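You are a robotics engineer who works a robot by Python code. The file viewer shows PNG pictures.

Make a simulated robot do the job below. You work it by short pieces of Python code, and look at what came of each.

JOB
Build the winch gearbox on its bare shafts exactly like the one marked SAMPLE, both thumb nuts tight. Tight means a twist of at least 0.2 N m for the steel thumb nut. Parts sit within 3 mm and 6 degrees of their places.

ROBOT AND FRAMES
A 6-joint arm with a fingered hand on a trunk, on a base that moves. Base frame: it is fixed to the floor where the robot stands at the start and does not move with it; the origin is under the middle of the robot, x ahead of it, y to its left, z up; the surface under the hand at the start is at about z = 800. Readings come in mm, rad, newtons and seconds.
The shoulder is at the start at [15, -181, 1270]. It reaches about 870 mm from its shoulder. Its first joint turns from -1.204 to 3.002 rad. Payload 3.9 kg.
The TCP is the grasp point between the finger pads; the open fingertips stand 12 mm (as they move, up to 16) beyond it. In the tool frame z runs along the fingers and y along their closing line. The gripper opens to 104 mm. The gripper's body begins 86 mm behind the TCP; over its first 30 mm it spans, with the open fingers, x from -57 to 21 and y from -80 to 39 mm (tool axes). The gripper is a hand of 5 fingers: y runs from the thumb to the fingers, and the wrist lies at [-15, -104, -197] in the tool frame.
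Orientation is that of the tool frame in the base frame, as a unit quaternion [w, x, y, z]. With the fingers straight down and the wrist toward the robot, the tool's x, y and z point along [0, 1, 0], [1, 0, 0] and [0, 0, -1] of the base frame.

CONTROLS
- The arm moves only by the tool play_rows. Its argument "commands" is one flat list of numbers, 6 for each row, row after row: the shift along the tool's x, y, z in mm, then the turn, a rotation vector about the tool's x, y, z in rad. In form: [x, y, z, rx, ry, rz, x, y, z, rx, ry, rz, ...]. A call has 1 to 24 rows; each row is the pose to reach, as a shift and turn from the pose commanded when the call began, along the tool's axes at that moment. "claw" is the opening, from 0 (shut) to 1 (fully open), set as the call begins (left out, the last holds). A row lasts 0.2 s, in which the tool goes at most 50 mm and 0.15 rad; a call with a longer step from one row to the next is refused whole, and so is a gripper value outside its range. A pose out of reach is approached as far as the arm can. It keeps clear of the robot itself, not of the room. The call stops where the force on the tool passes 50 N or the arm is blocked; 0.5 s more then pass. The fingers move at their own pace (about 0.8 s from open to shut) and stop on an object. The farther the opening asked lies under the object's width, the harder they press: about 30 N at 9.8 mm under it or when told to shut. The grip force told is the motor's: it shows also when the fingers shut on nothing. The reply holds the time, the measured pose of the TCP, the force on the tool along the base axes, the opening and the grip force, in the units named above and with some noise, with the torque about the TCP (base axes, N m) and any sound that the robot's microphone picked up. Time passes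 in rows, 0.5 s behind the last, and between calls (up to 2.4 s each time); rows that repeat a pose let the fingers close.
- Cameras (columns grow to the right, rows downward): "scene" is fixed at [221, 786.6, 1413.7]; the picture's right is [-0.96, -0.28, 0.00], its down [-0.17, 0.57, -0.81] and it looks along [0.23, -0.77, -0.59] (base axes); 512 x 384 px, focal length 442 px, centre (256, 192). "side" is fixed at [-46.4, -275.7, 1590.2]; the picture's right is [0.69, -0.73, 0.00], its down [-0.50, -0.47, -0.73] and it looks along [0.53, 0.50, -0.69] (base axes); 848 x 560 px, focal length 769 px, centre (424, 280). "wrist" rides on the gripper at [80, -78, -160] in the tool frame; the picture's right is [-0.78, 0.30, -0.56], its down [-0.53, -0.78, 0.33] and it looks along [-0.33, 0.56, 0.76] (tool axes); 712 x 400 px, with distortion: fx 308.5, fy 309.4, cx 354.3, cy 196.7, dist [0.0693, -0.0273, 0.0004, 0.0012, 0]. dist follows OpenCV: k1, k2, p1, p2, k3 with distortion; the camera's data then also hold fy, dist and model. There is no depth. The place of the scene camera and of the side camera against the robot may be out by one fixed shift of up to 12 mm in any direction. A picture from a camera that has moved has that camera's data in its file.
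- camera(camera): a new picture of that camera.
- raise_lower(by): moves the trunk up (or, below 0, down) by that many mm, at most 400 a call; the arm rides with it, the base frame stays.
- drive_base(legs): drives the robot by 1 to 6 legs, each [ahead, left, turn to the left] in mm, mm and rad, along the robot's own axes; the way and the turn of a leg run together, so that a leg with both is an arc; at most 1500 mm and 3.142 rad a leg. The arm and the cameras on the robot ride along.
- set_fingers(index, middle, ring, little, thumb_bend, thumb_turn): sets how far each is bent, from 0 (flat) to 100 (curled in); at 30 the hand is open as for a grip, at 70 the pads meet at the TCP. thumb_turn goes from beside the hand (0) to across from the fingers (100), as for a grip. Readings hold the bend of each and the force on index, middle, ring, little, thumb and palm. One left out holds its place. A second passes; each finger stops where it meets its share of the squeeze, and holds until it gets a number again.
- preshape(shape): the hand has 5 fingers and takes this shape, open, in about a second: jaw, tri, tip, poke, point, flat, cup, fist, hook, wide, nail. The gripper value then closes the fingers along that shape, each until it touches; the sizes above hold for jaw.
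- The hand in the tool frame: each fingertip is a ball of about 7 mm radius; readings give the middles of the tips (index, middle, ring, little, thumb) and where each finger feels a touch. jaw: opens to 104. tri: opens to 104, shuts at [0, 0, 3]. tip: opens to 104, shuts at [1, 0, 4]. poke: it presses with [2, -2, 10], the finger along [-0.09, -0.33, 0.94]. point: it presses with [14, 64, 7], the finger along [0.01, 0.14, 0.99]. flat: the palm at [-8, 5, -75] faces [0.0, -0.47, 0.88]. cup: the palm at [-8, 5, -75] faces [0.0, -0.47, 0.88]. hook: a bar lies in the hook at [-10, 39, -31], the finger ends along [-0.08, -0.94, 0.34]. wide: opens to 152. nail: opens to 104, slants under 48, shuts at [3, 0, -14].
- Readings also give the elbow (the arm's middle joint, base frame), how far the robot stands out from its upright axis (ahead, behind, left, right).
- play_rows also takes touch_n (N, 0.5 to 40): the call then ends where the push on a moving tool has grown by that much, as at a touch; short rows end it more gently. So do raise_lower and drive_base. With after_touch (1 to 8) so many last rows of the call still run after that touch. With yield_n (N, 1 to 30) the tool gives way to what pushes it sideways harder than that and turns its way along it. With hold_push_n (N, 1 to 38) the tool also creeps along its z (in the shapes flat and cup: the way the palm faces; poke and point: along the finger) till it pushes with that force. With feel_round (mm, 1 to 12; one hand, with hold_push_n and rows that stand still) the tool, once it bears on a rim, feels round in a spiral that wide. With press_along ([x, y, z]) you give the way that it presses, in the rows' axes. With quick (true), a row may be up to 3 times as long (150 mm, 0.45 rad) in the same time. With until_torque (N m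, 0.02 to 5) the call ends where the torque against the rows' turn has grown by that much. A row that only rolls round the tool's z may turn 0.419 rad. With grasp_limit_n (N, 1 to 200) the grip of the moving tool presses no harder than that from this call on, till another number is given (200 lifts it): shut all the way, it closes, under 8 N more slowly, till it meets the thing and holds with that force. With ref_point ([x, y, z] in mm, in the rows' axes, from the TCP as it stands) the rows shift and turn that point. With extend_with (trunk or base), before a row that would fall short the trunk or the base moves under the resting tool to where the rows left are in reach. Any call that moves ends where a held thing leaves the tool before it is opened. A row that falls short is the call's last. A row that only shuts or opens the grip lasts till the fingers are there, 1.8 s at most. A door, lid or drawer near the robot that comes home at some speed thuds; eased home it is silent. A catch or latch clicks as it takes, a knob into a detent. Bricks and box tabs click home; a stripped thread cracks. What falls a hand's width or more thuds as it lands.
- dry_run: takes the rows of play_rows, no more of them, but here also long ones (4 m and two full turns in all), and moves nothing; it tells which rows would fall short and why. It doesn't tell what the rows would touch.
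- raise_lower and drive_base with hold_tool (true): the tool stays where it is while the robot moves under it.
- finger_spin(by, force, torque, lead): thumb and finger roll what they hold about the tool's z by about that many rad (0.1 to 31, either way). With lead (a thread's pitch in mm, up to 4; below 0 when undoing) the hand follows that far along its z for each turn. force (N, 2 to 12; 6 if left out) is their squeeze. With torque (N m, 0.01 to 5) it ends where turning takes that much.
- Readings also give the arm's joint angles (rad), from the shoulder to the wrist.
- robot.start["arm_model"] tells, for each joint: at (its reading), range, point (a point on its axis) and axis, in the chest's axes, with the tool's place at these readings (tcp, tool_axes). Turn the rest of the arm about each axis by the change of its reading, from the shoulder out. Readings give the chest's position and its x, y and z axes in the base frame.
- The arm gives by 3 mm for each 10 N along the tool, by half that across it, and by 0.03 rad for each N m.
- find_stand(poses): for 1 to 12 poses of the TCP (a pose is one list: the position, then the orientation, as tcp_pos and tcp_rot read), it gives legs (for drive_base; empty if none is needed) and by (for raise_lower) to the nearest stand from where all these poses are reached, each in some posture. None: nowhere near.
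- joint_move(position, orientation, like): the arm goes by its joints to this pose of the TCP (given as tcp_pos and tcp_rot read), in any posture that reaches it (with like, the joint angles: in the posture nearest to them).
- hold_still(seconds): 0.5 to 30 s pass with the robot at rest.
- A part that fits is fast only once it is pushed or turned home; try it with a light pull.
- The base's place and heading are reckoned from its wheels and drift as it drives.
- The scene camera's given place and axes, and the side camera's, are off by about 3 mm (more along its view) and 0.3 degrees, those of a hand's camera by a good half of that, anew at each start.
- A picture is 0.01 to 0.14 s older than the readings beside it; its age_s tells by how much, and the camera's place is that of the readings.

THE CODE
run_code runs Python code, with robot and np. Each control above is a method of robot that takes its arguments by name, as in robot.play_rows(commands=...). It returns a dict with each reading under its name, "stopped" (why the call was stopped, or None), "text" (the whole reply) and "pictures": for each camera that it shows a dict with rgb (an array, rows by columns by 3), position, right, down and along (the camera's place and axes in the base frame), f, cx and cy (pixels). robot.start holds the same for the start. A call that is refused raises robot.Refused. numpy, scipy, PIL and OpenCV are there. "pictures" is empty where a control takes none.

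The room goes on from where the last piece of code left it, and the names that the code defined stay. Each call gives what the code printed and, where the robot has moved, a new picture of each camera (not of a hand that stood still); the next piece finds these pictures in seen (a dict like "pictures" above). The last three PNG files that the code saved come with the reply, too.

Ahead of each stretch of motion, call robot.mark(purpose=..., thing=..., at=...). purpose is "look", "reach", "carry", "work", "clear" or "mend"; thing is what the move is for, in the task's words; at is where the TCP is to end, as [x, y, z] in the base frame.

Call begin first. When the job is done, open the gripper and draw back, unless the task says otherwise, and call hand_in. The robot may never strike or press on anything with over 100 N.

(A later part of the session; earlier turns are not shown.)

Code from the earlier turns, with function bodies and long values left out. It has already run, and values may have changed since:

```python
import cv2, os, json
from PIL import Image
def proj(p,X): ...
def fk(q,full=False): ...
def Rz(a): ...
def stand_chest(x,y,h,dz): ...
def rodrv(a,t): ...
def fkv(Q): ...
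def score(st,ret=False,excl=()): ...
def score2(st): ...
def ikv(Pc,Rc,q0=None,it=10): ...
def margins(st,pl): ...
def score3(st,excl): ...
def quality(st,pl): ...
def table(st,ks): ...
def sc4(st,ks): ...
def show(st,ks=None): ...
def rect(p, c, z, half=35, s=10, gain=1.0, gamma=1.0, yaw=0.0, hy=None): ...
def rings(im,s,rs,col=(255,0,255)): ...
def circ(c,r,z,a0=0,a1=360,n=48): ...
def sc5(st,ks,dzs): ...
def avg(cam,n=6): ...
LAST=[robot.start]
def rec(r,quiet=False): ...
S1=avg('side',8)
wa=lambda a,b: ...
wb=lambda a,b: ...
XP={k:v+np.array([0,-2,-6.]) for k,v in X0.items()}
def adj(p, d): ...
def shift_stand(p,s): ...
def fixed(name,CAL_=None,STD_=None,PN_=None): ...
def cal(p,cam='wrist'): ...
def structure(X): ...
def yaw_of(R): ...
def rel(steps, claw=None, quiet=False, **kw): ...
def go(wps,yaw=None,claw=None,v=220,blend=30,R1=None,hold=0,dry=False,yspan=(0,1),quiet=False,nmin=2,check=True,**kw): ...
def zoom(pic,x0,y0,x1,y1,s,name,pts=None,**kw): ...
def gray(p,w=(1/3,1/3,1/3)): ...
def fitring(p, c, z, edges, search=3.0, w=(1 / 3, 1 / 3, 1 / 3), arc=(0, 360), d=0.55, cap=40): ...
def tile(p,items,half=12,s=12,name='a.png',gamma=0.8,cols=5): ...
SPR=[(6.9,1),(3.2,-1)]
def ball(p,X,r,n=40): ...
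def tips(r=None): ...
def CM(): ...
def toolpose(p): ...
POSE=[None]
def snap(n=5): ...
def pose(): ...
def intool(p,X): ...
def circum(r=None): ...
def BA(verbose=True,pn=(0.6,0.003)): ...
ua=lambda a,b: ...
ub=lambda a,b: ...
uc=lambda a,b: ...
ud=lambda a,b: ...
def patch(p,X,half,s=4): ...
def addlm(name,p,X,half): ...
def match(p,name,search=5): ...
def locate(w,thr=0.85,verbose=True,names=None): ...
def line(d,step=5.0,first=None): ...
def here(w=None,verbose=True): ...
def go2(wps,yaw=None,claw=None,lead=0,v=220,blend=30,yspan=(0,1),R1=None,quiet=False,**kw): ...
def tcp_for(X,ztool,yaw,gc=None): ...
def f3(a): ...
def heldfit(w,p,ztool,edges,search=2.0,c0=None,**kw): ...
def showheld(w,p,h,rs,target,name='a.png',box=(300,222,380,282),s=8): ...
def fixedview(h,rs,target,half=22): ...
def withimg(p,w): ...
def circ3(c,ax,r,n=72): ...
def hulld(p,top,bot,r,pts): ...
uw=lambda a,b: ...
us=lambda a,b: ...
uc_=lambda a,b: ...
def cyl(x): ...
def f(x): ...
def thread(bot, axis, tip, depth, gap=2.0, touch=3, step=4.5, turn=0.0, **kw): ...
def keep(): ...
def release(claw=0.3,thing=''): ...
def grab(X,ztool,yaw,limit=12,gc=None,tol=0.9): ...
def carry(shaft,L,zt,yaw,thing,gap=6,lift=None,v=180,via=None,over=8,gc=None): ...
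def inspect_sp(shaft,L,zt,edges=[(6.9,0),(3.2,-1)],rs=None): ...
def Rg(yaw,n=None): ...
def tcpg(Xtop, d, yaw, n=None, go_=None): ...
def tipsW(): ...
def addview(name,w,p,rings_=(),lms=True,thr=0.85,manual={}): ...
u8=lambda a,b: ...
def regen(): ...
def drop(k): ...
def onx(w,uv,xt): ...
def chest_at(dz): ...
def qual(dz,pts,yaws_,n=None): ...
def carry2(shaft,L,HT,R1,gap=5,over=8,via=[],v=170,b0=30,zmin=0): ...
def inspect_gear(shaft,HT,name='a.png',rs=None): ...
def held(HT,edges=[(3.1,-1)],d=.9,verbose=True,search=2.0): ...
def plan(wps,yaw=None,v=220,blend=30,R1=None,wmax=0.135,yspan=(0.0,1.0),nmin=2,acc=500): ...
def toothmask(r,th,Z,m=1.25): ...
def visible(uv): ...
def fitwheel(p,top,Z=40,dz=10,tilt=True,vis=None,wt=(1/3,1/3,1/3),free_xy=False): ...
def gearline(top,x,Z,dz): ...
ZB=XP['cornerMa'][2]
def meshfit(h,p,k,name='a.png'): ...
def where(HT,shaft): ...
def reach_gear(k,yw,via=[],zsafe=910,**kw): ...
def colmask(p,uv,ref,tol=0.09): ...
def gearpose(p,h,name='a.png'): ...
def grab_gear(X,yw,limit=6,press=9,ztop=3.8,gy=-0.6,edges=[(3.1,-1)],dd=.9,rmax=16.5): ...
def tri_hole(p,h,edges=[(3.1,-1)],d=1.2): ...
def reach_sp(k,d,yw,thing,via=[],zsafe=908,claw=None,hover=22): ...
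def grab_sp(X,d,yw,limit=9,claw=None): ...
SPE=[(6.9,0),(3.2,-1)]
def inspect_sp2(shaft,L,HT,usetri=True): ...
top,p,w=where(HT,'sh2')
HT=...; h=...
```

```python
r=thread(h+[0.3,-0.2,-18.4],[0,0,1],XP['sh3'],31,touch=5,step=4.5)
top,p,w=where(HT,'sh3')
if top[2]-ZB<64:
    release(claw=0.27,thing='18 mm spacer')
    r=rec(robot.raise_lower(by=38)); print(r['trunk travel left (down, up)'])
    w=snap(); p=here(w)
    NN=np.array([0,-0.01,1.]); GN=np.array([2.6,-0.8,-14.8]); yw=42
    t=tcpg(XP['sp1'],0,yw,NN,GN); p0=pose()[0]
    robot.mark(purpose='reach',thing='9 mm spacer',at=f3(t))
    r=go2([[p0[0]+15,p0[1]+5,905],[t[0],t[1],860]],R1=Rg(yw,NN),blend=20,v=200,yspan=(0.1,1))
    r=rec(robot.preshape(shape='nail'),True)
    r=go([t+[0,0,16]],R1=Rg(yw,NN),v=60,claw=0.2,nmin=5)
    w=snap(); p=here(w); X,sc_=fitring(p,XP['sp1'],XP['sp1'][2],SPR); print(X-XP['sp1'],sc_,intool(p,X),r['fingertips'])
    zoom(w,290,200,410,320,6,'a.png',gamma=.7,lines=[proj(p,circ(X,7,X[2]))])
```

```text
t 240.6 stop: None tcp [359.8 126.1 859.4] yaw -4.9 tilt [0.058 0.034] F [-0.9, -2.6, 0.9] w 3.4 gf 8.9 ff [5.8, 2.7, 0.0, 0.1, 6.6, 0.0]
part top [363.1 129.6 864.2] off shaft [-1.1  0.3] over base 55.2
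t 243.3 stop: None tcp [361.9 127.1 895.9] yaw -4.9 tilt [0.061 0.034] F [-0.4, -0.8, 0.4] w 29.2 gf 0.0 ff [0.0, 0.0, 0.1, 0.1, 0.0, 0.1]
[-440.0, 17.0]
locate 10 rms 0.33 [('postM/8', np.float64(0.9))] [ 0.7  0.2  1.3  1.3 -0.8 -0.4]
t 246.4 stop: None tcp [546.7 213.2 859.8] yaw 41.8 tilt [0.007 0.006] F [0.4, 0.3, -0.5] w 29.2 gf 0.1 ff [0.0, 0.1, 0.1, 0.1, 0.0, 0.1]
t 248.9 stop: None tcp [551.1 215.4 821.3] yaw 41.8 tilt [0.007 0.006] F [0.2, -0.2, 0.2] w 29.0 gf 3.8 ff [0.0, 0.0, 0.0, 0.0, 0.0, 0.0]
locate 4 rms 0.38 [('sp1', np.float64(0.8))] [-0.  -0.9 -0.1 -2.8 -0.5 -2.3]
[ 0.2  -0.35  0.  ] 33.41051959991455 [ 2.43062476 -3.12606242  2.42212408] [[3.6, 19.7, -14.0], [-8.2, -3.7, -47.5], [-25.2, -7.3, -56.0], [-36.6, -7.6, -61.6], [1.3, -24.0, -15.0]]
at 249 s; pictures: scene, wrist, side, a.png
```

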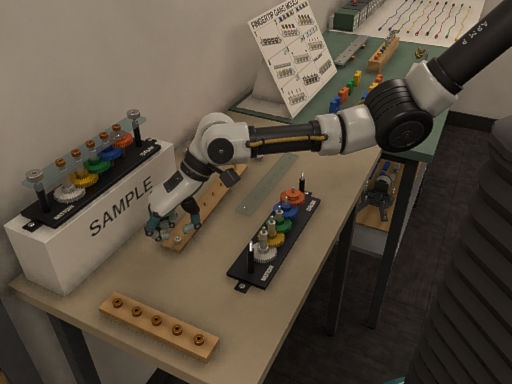

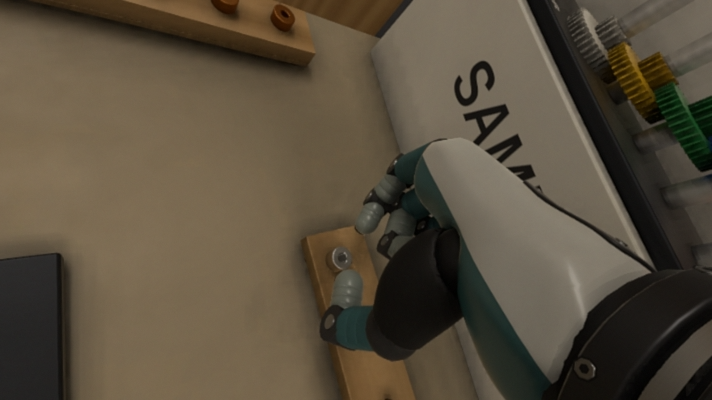

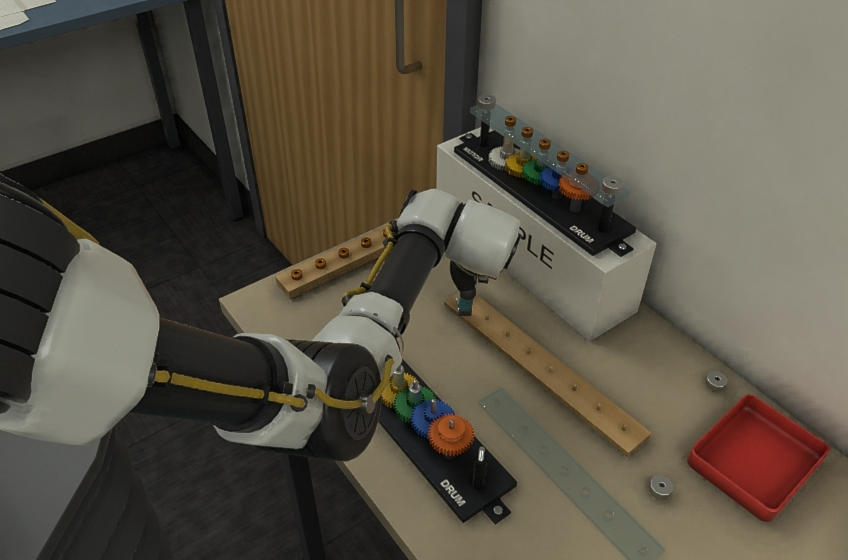

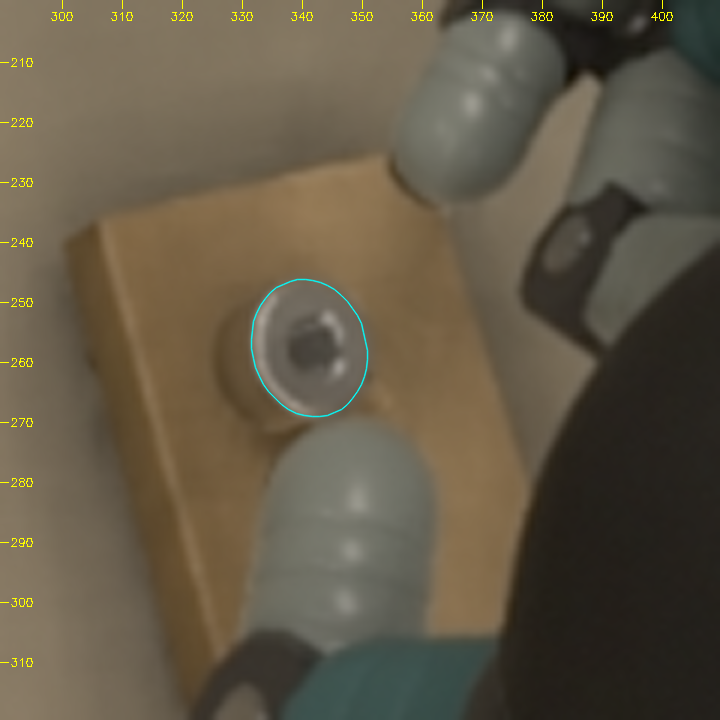

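```python
def grab_nail(X,yw,edges,below=0.6,limit=5,press=8,gx=2.4,dd=.55):
    R=Rg(yw,NN); g=np.array([gx,-0.6,-14.8]); d=tcpg(X,below,yw,NN,g)-pose()[0]
    rel([d*[.7,.7,.2],d*[1,1,.45],d*[1,1,.7],d*[1,1,.87],d,d-[0,0,1.2],d-[0,0,2.4]],touch_n=2.5,quiet=True); print(LAST[0]['stopped'] and 'touched',LAST[0].get('touch'))
    w=snap(); p=here(w,verbose=False); X2,sc_=fitring(p,X,X[2],edges,d=dd); pre=intool(p,X2); print('before closing',np.round(pre,2),np.round(tipsW()-X2,1)[[0,2]],LAST[0]['force'])
    e=pre-g; e[2]=0
    if abs(e[0])>1.0 or abs(e[1])>2: rel([R@e*0.9+[0,0,0.2]]*2,quiet=True); print('corrected')
    rec(robot.play_rows(commands=[0.]*6,claw=0.0,grasp_limit_n=limit)); print(LAST[0].get('touch'))
    if press: rec(robot.play_rows(commands=[0.]*24,hold_push_n=press),True)
    w=snap(); p=here(w,verbose=False); X2,sc_=fitring(p,X2,X[2],edges,d=dd); HT=intool(p,X2); print('seated',np.round(HT,2),np.round(tipsW()-X2,1)[[0,2],2],LAST[0]['fingertips'][0],LAST[0]['fingertips'][4],LAST[0]['finger forces'],LAST[0].get('touch'))
    if press: POSE[0]=(POSE[0][0],POSE[0][1]-[0,0,3],POSE[0][2])
    return HT,w,p,X2
HT,w,p,X2=grab_nail(X,yw,SPE)
showheld(w,p,X2,[(7,0),(7,9)],X2-[0,0,100],'b.png',box=(320,215,400,295),s=6)
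ff=LAST[0]['finger forces']
if abs(HT[0]-2.4)<2 and LAST[0]['width']>7 and LAST[0]['width']<13:
    drop('sp1'); robot.mark(purpose='carry',thing='9 mm spacer',at=f3([XP['sh4'][0],XP['sh4'][1],853]))
    r=carry2('sh4',9,HT,Rg(15,NN),gap=5,over=12,v=150,b0=25); print(r.get('touch'))
    h,p=inspect_sp2('sh4',9,HT)
```

```text
touched [[6.2, 13.2, -7.3], None, None, None, None]
few landmarks ['cornerMb']
before closing [  3.91  -1.24 -15.65] [[ 15.4  11.8  -1. ]
 [-12.4 -11.7  -0.8]] [0.3, 0.3, 0.2]
corrected
t 252.9 stop: None tcp [547.4 213.5 805.7] yaw 41.8 tilt [0.007 0.006] F [-0.3, -0.6, 0.2] w 8.4 gf 5.1 ff [4.2, 0.0, 0.1, 0.0, 3.8, 0.1]
[[3.5, 6.1, -13.0], None, None, None, [3.2, -7.9, -15.0]]
few landmarks ['cornerMb']
seated [  2.82  -0.86 -15.  ] [-1.   0.3] [3.3, 9.9, -13.8] [1.9, -12.8, -15.5] [13.1, 0.1, 0.0, 0.0, 8.2, 0.0] [[3.8, 8.2, -9.6], None, None, None, [1.7, -9.3, -14.2]]
t 257.9 stop: None tcp [359.9  88.9 876.1] yaw 15.2 tilt [0.003 0.   ] F [-0.4, -0.4, -0.5] w 8.3 gf 5.2 ff [4.5, 0.1, 0.0, 0.0, 4.6, 0.1]
[[3.7, 5.4, -13.0], None, None, None, [2.0, -7.5, -15.0]]
in tool [  2.82  -0.86 -15.  ] 30
tri says [-2.21  1.04  2.69] [array([-0.4,  0.5]), array([ 0.2, -0.3])] 21
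to go [-0.02  2.43 -5.09] (array([ 4.4392, -1.1608]), np.float64(12.2456667143933))
at 258 s; pictures: scene, wrist, side, b.png, a.png
```

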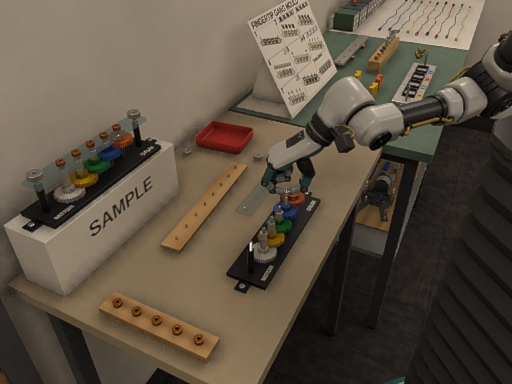

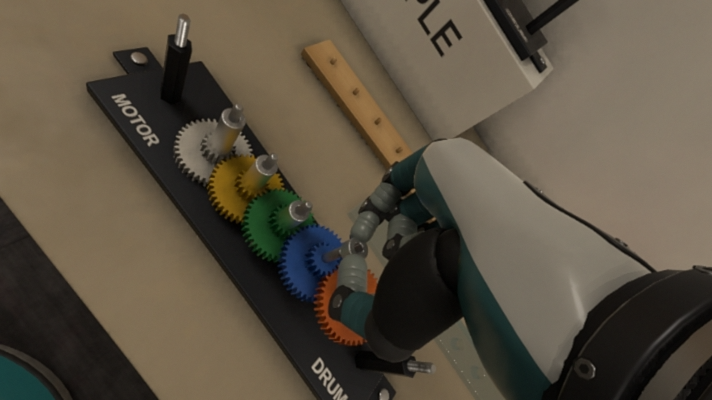

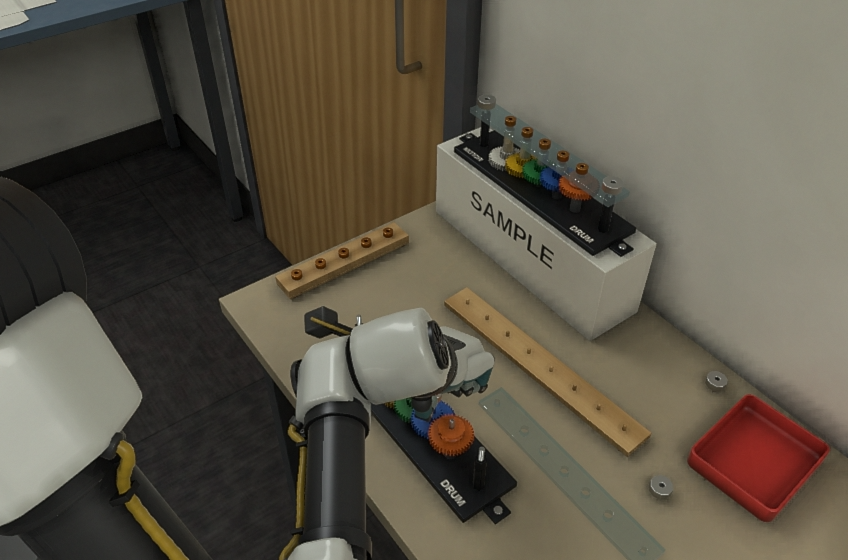

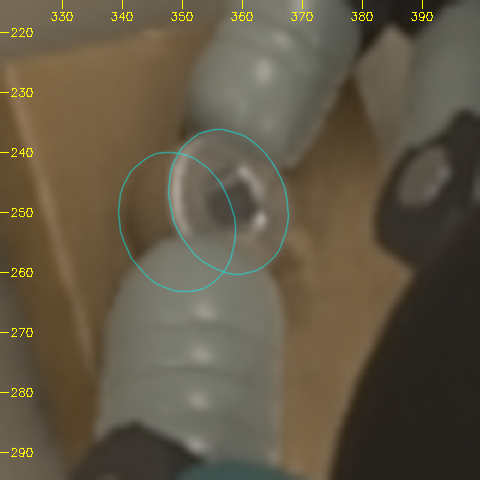

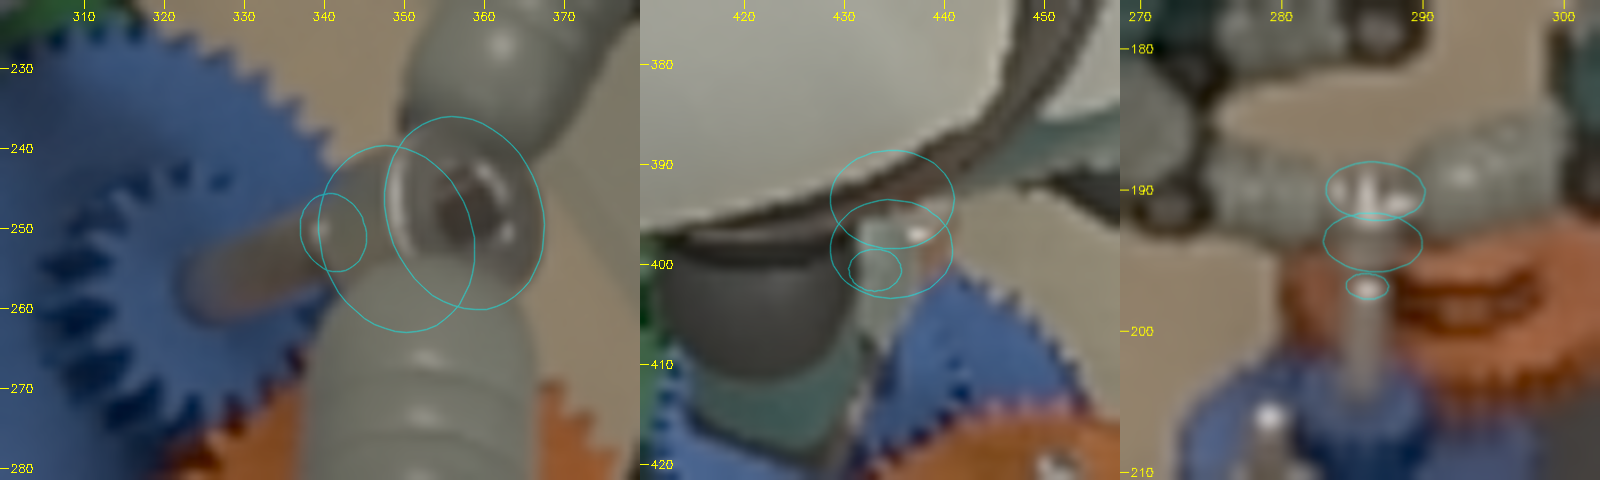

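```python
e=XP['sh4']+[0,0,9+2.5]-h
r=rel([e*[.7,.7,.4],e],quiet=True)
h,p,w=held(HT,SPE,d=.55); print('to go',XP['sh4']+[0,0,9]-h)
r=thread(h-[0,0,9],[0,0,1],XP['sh4'],16,touch=3.5,step=3); print(r.get('touch'))
top,p,w=where(HT,'sh4')
zoom(w,320,215,400,275,8,'a.png',gamma=.7)
# the plate, from the start pictures
pS=withimg(fixed('S'),S1); zp=800+5
Image.fromarray(np.vstack([rect(pS,[430,-48],805,26,5,gamma=.9,yaw=np.radians(-10),hy=145),rect(fixed('W3'),[430,-48],805,26,5,gamma=.7,yaw=np.radians(-10),hy=145),rect(fixed('W2'),[430,-48],805,26,5,gamma=.7,yaw=np.radians(-10),hy=145),rect(fixed('W0'),[430,-48],805,26,5,gamma=.7,yaw=np.radians(-10),hy=145)])).save('b.png')
```

```text
in tool [  2.82  -0.86 -15.  ] 32
to go [-0.37646759 -0.51958351 -2.43632542]
t 260.2 stop: None tcp [359.1  90.9 852.5] yaw 15.3 tilt [0.003 0.   ] F [-1.7, 0.1, -0.2] w 8.8 gf 5.1 ff [4.7, 0.1, 0.0, 0.0, 6.7, 0.0]
[[2.8, 4.7, -13.1], None, None, None, [3.8, -7.9, -15.3]]
part top [358.2  94.2 869. ] off shaft [ 0.4 -0.6] over base 60.0
at 260 s; pictures: scene, wrist, side, a.png, b.png
```

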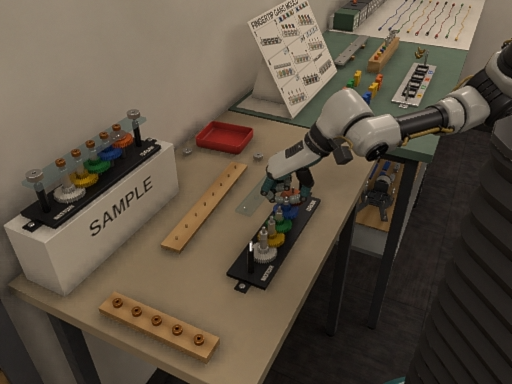

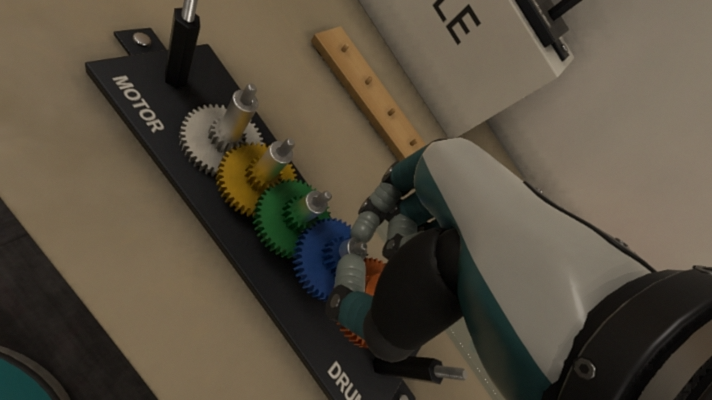

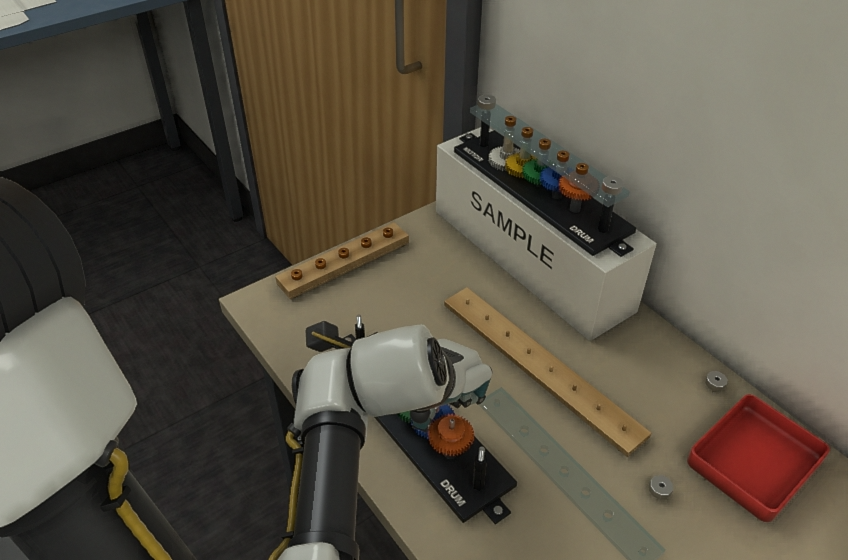

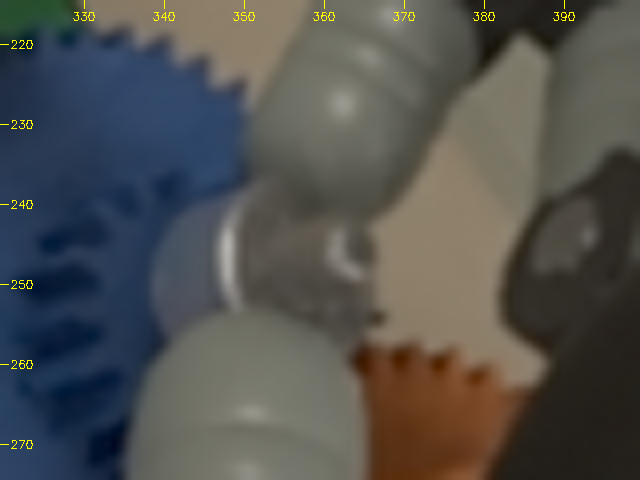

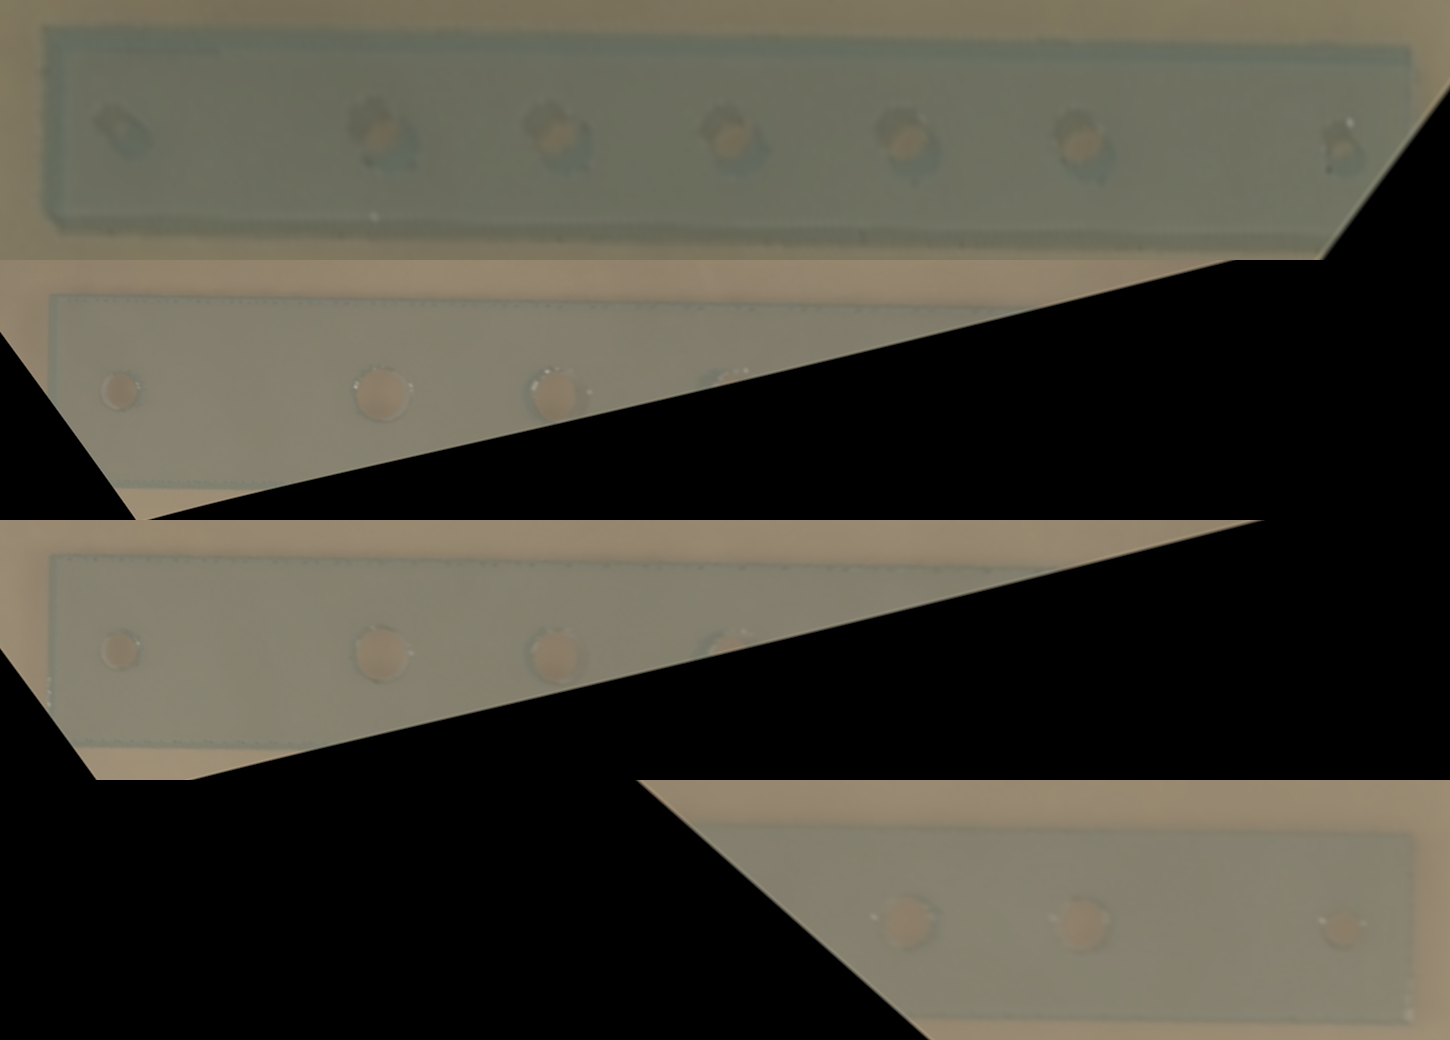

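```python
release(claw=0.25,thing='9 mm spacer')
yw=-10.8; c,s_=np.cos(np.radians(-10)),np.sin(np.radians(-10))
PLC=np.array([430,-48.])+(-1.6)*np.array([c,s_])+(-1.4)*np.array([-s_,c]); print(PLC)
PP={'pick':(PLC[0],PLC[1]-2.5,(793,)),'pick830':(PLC[0],PLC[1]-2.5,(830,)),'pick860':(PLC[0],PLC[1]-2.5,(860,)),'pick890':(PLC[0],PLC[1]-2.5,(890,)),'a':(440,20,(860,)),'b':(440,60,(890,)),'c':(420,126,(890,)),'d':(400,30,(890,)),'sh3':(364,126,(860,890))}
for dz in (68,82): qual(dz,PP,[-20,-10.8,0],np.array([0,0,1.]))
p0=pose()[0]
go([[p0[0],p0[1],890],[PLC[0],PLC[1],860],[PLC[0],PLC[1],793]],yaw=yw,dry=True,blend=[15,30],yspan=(0.1,0.6))
```

```text
[428.18120015 -49.10089377]
dz 68 [-20, -10.8, 0]
  pick     0.85  0.81  0.77
  pick830  0.78  0.73  0.66
  pick860  0.68  0.57  0.42
  pick890  0.41  0.23 -0.07
  a        0.75  0.73  0.72
  b        0.63  0.66  0.63
  c        0.57  0.64  0.62
  d        0.54  0.52  0.51
  sh3      0.51  0.50  0.46
dz 82 [-20, -10.8, 0]
  pick     0.87  0.83  0.80
  pick830  0.81  0.76  0.71
  pick860  0.76  0.69  0.55
  pick890  0.56  0.42  0.25
  a        0.80  0.78  0.76
  b        0.67  0.70  0.68
  c        0.59  0.64  0.66
  d        0.59  0.56  0.55
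  sh3      0.50  0.54  0.50
10 every row is in reach
at 262 s; pictures: scene, wrist, side
```

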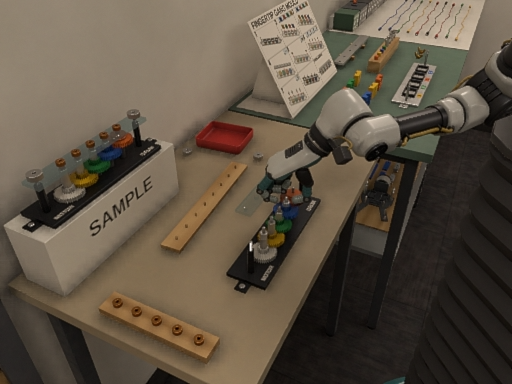

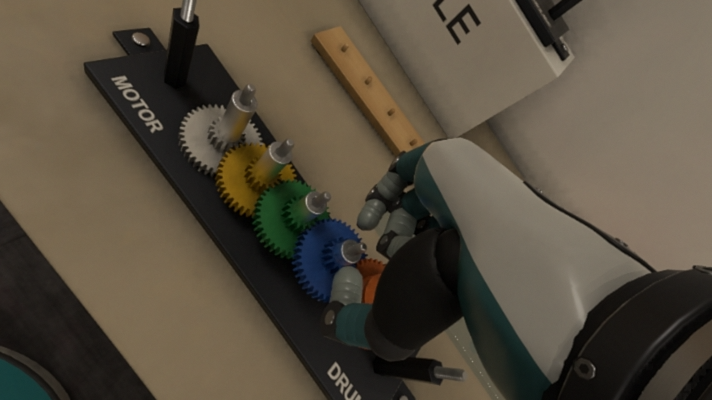

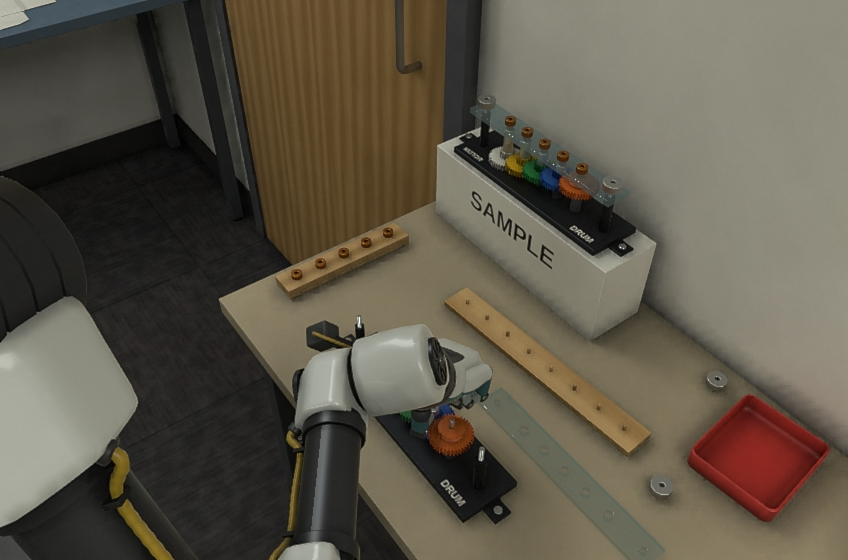

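```python
NN=np.array([0,0,1.]); ZT=800.2
Rp=Rg(yw,NN); tp_=np.r_[PLC,ZT+8.6]-Rp@np.array([2.5,-0.6,-14.8]); print(tp_)
robot.mark(purpose='reach',thing='cover plate',at=f3(tp_))
r=go2([[p0[0],p0[1],892],[432,45,890],[tp_[0],tp_[1],840],tp_+[0,0,20]],R1=Rp,blend=[12,35,20],yspan=(0.12,0.6),v=200)
r=rel([[0,0,-2],[0,0,-4]],claw=0.44); print(r['fingertips'])
w=snap(8); p=here(w)
Image.fromarray(rect(p,PLC,805.7,30,5,gamma=.7,yaw=np.radians(yw),hy=145)).save('a.png')
tp=pose()[0]+np.array(r['fingertips'])@pose()[1].T; print(tp[[0,4]])
```

```text
[428.30211921 -51.66904069 794.        ]
t 264.3 stop: None tcp [428.7 -52.8 813.4] yaw -10.7 tilt [-0.002 -0.004] F [0.9, -0.2, 0.1] w 26.3 gf 0.1 ff [0.1, 0.0, 0.0, 0.0, 0.0, 0.0]
t 265.0 stop: None tcp [429.  -52.7 810. ] yaw -10.7 tilt [-0.002 -0.004] F [0.2, 0.7, 0.5] w 44.0 gf 0.2 ff [0.0, 0.0, 0.0, 0.1, 0.0, 0.1]
[[1.2, 30.2, -14.0], [-7.3, -4.9, -46.7], [-25.3, -7.4, -56.5], [-35.9, -7.8, -61.8], [0.9, -29.2, -14.1]]
few landmarks ['nutA']
[[458.6868159  -56.66821037 824.71677169]
 [400.27611096 -45.86777095 824.72436268]]
at 265 s; pictures: scene, wrist, side, a.png
```

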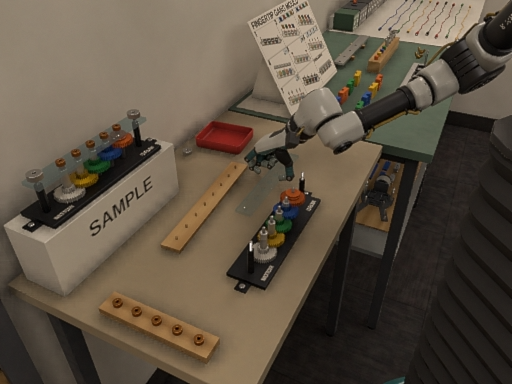

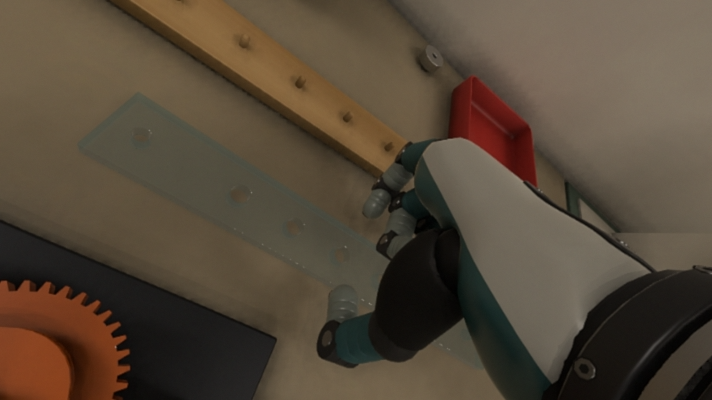

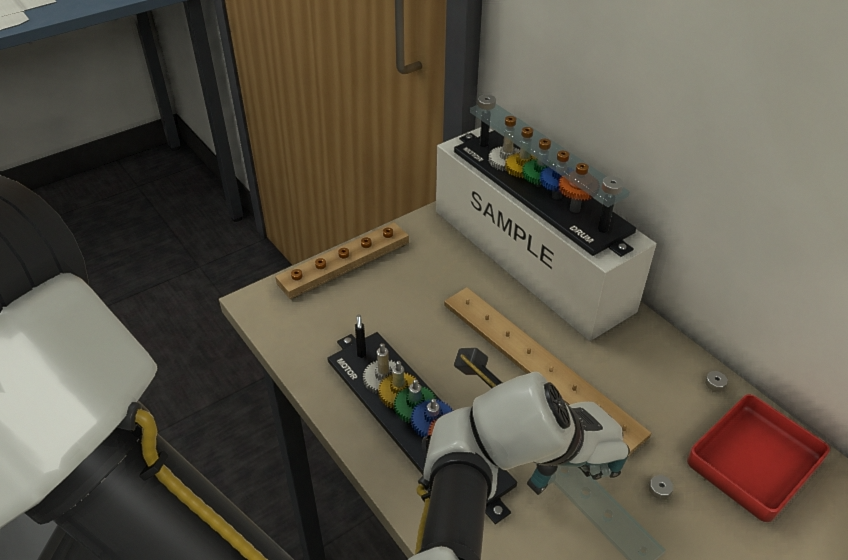

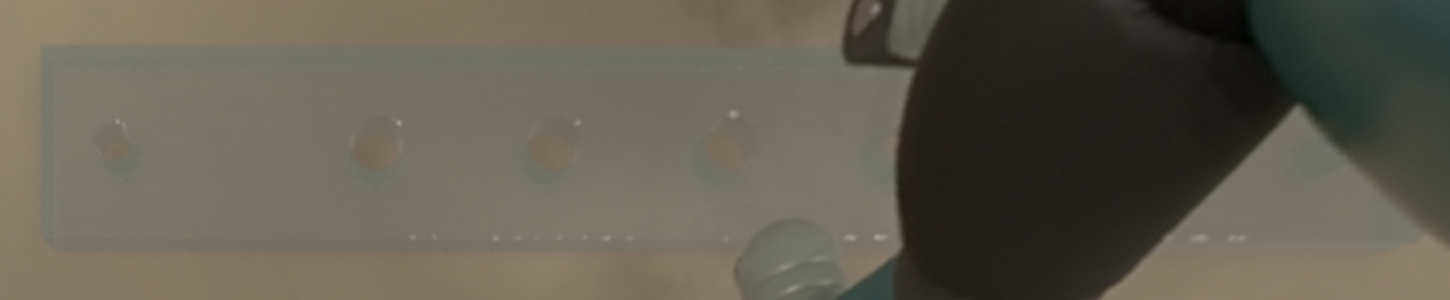

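```python
def platefit(p,c,z,yaw,name='a.png',s=5):
    im=rect(p,c,z,30,s,gamma=.7,yaw=np.radians(yaw),hy=145); o=im.copy()
    for u,r_ in [(-122.4,3.7),(-70,5.3),(-35,5.3),(0,5.3),(35,5.3),(70,5.3),(122.4,3.7)]: cv2.circle(o,(int(round((145+u)*s*16-8)),int(30*s*16-8)),int(r_*s*16),(255,0,255),1,cv2.LINE_AA,4)
    cv2.rectangle(o,(int((145-136.5)*s),int(11*s)),(int((145+136.5)*s),int(49*s)),(255,0,255),1)
    o=cv2.addWeighted(o,.35,im,.65,0)
    if name: Image.fromarray(o).save(name)
    return o
ex=np.array([np.cos(np.radians(yw)),np.sin(np.radians(yw))]); ey=np.array([-ex[1],ex[0]])
PC=PLC+0.6*ex+0.1*ey
Image.fromarray(np.vstack([platefit(p,PC,808.2,yw,None),platefit(fixed('W3'),PC,808.2,yw,None),platefit(pS,PC,808.2,yw,None)])).save('a.png')
print(intool(p,np.r_[PC,808.2]))
```

```text
[ 3.04016829 -0.6078256   2.46832719]
at 265 s; pictures: a.png
```

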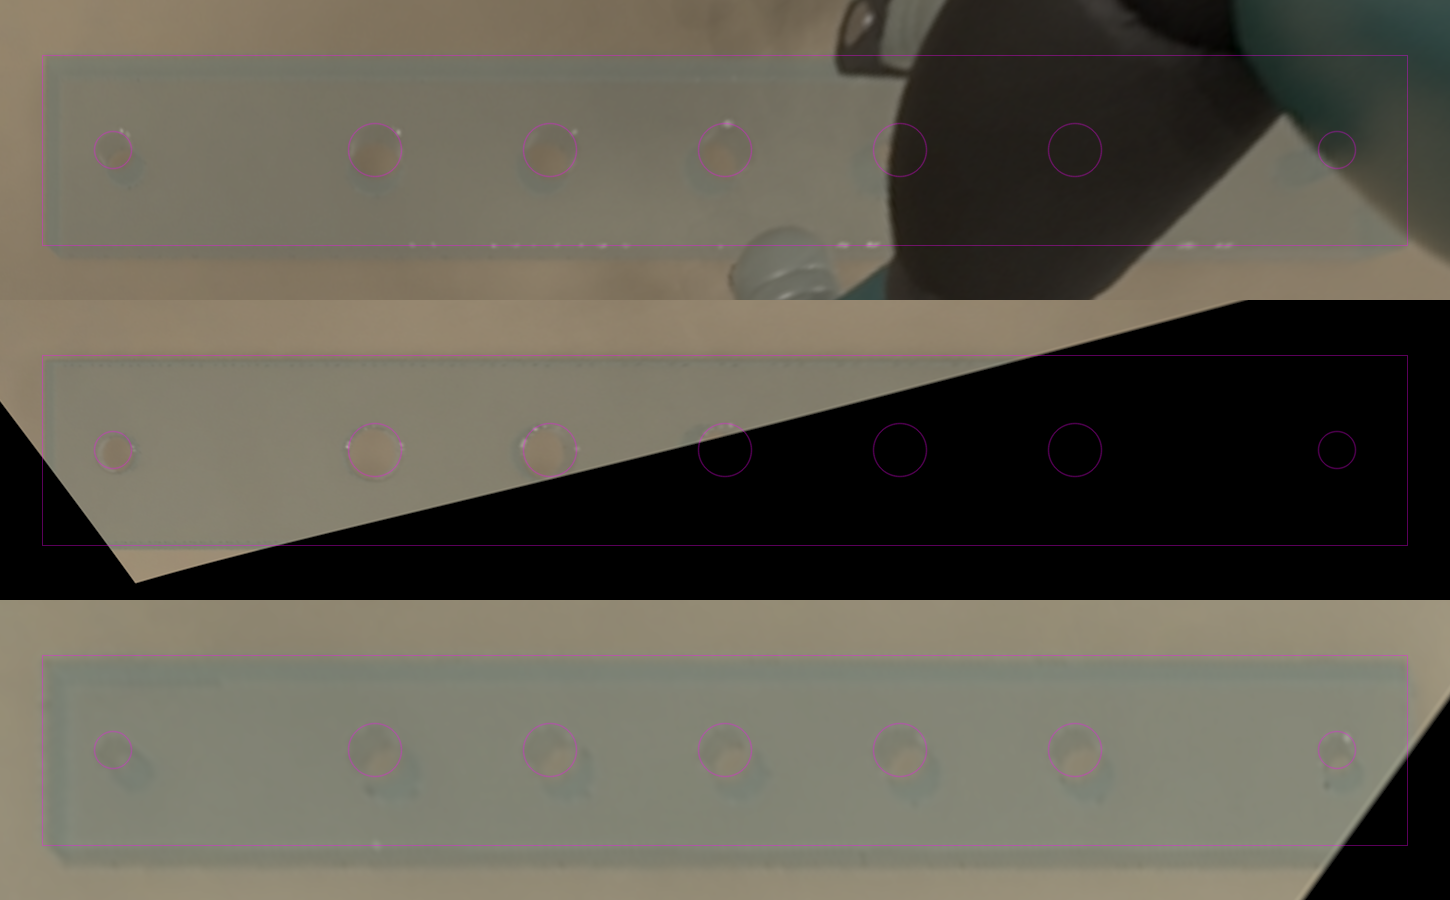

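```python
d=np.r_[PC,808.2]-Rp@np.array([1.5,0.0,-14.0])-pose()[0]; print(d)
r=rel([d*[.7,.7,.2],d*[1,1,.45],d*[1,1,.7],d*[1,1,.87],d,d-[0,0,1.2],d-[0,0,2.4]],touch_n=2.5); print(r.get('touch'))
w=snap(); p=here(w,verbose=False); print(intool(p,np.r_[PC,808.2]))
r=rec(robot.play_rows(commands=[0.]*18,claw=0.0,grasp_limit_n=7,hold_push_n=3)); print(r.get('touch'),r['fingertips'])
w=snap(8); p=here(w,verbose=False); print(intool(p,np.r_[PC,808.2]))
platefit(p,PC,808.2,yw)
Cx=avg('scene',8); zoom(Cx,240,155,300,205,12,'b.png',gamma=.8)
```

```text
[ -0.30668424   1.62539464 -16.47008881]
t 267.1 stop: stopped in row 7: the force on the tool changed by as much as was asked; the commanded pose now lies on the row's line, as far along as the tool got tcp [428.3 -50.6 793.8] yaw -10.7 tilt [-0.    -0.003] F [0.6, 0.5, 2.3] w 45.8 gf 0.0 ff [0.7, 0.1, 0.0, 0.0, 1.0, 0.0]
[[5.5, 26.7, -6.4], None, None, None, [-2.2, -25.9, -5.4]]
few landmarks ['nutA']
[ -0.45790746   1.0478958  -13.48823001]
t 268.9 stop: None tcp [428.  -50.6 793.6] yaw -10.7 tilt [-0.    -0.003] F [0.3, -0.5, 2.2] w 33.9 gf 6.6 ff [9.2, 0.0, 0.0, 0.1, 7.3, 0.0]
[[1.3, 18.6, -11.8], None, None, None, [-0.7, -18.8, -12.7]] [[2.1, 22.5, -14.3], [-8.4, -4.1, -54.7], [-24.6, -6.4, -62.9], [-35.6, -8.1, -68.0], [2.1, -25.3, -14.9]]
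few landmarks ['nutA']
[ -0.24745347   0.53621375 -15.37772883]
at 269 s; pictures: scene, wrist, side, a.png, b.png
```

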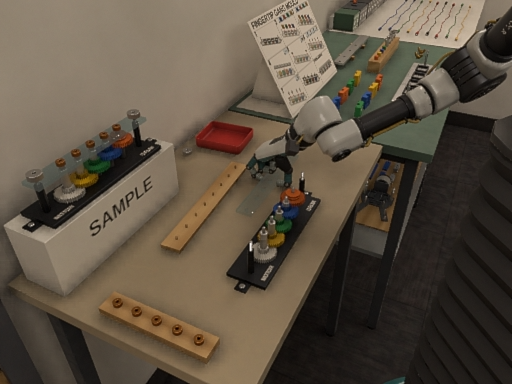

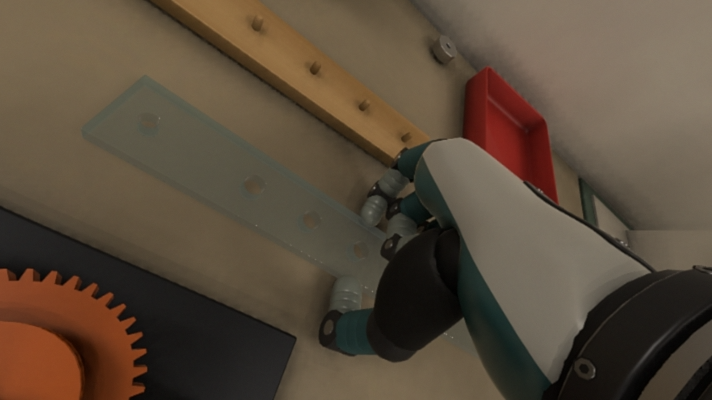

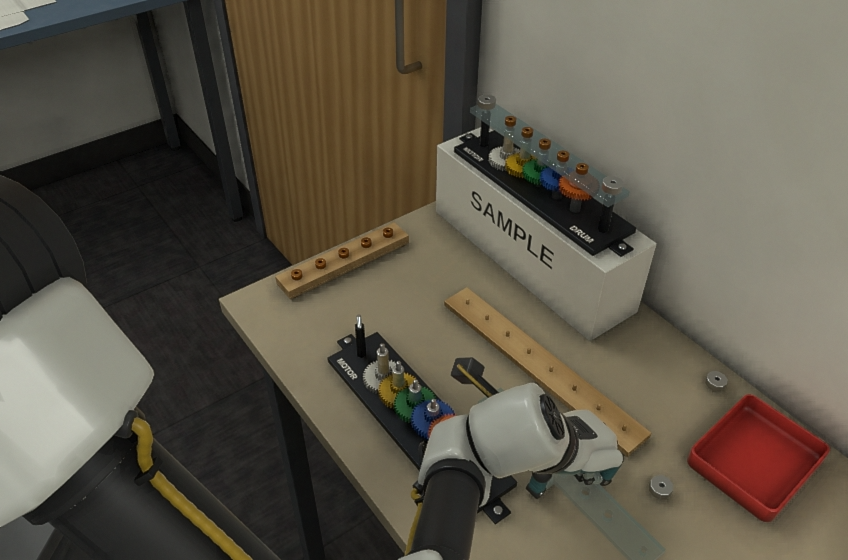

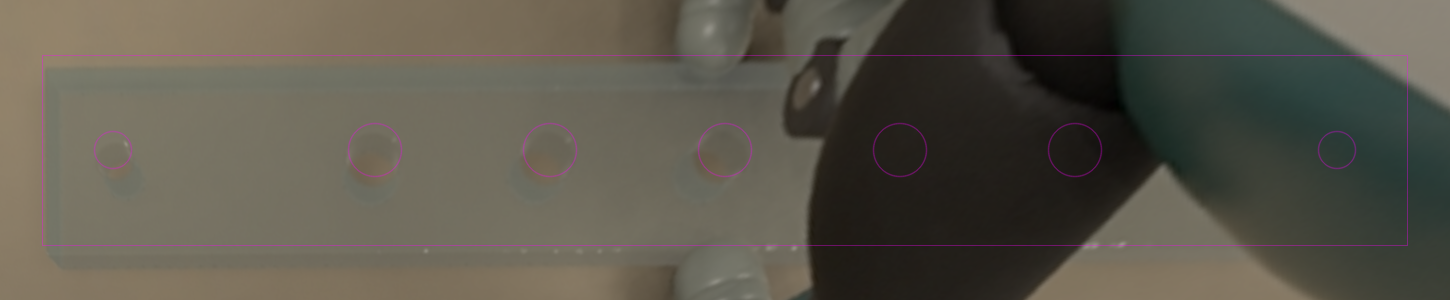

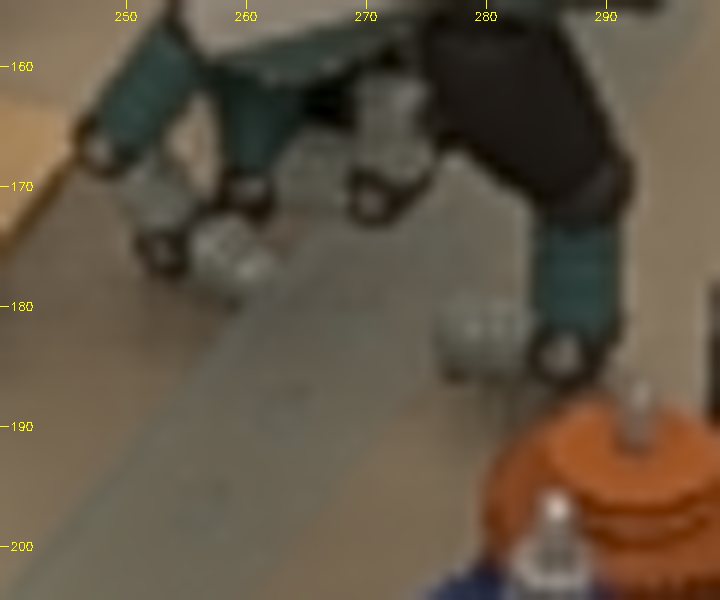

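```python
robot.mark(purpose='carry',thing='cover plate',at=f3([XP['sh3'][0],XP['sh3'][1],858]))
WP0=w; PH0=intool(p,np.r_[PC-1.4*ex,808.2]); 
r=rel([[0,0,2],[0,0,6],[0,0,12]]); print(r.get('touch'),r['fingertips'])
w=snap(8); p=here(w,verbose=False)
a=zoom(WP0,70,60,420,330,2,None,gamma=.7,step=50); b=zoom(w,70,60,420,330,2,None,gamma=.7,step=50); Image.fromarray(np.hstack([a,b])).save('a.png')
```

```text
t 270.0 stop: None tcp [428.  -49.1 804.5] yaw -10.7 tilt [-0.    -0.003] F [0.1, 0.2, -0.8] w 33.4 gf 7.2 ff [6.4, 0.0, 0.0, 0.0, 6.2, 0.1]
[[0.4, 19.5, -12.5], None, None, None, [0.1, -18.5, -12.3]] [[2.1, 22.5, -14.3], [-7.9, -3.1, -58.8], [-24.8, -5.0, -65.0], [-37.6, -5.7, -70.6], [2.1, -25.3, -14.9]]
few landmarks ['nutA']
at 270 s; pictures: scene, wrist, side, a.png
```

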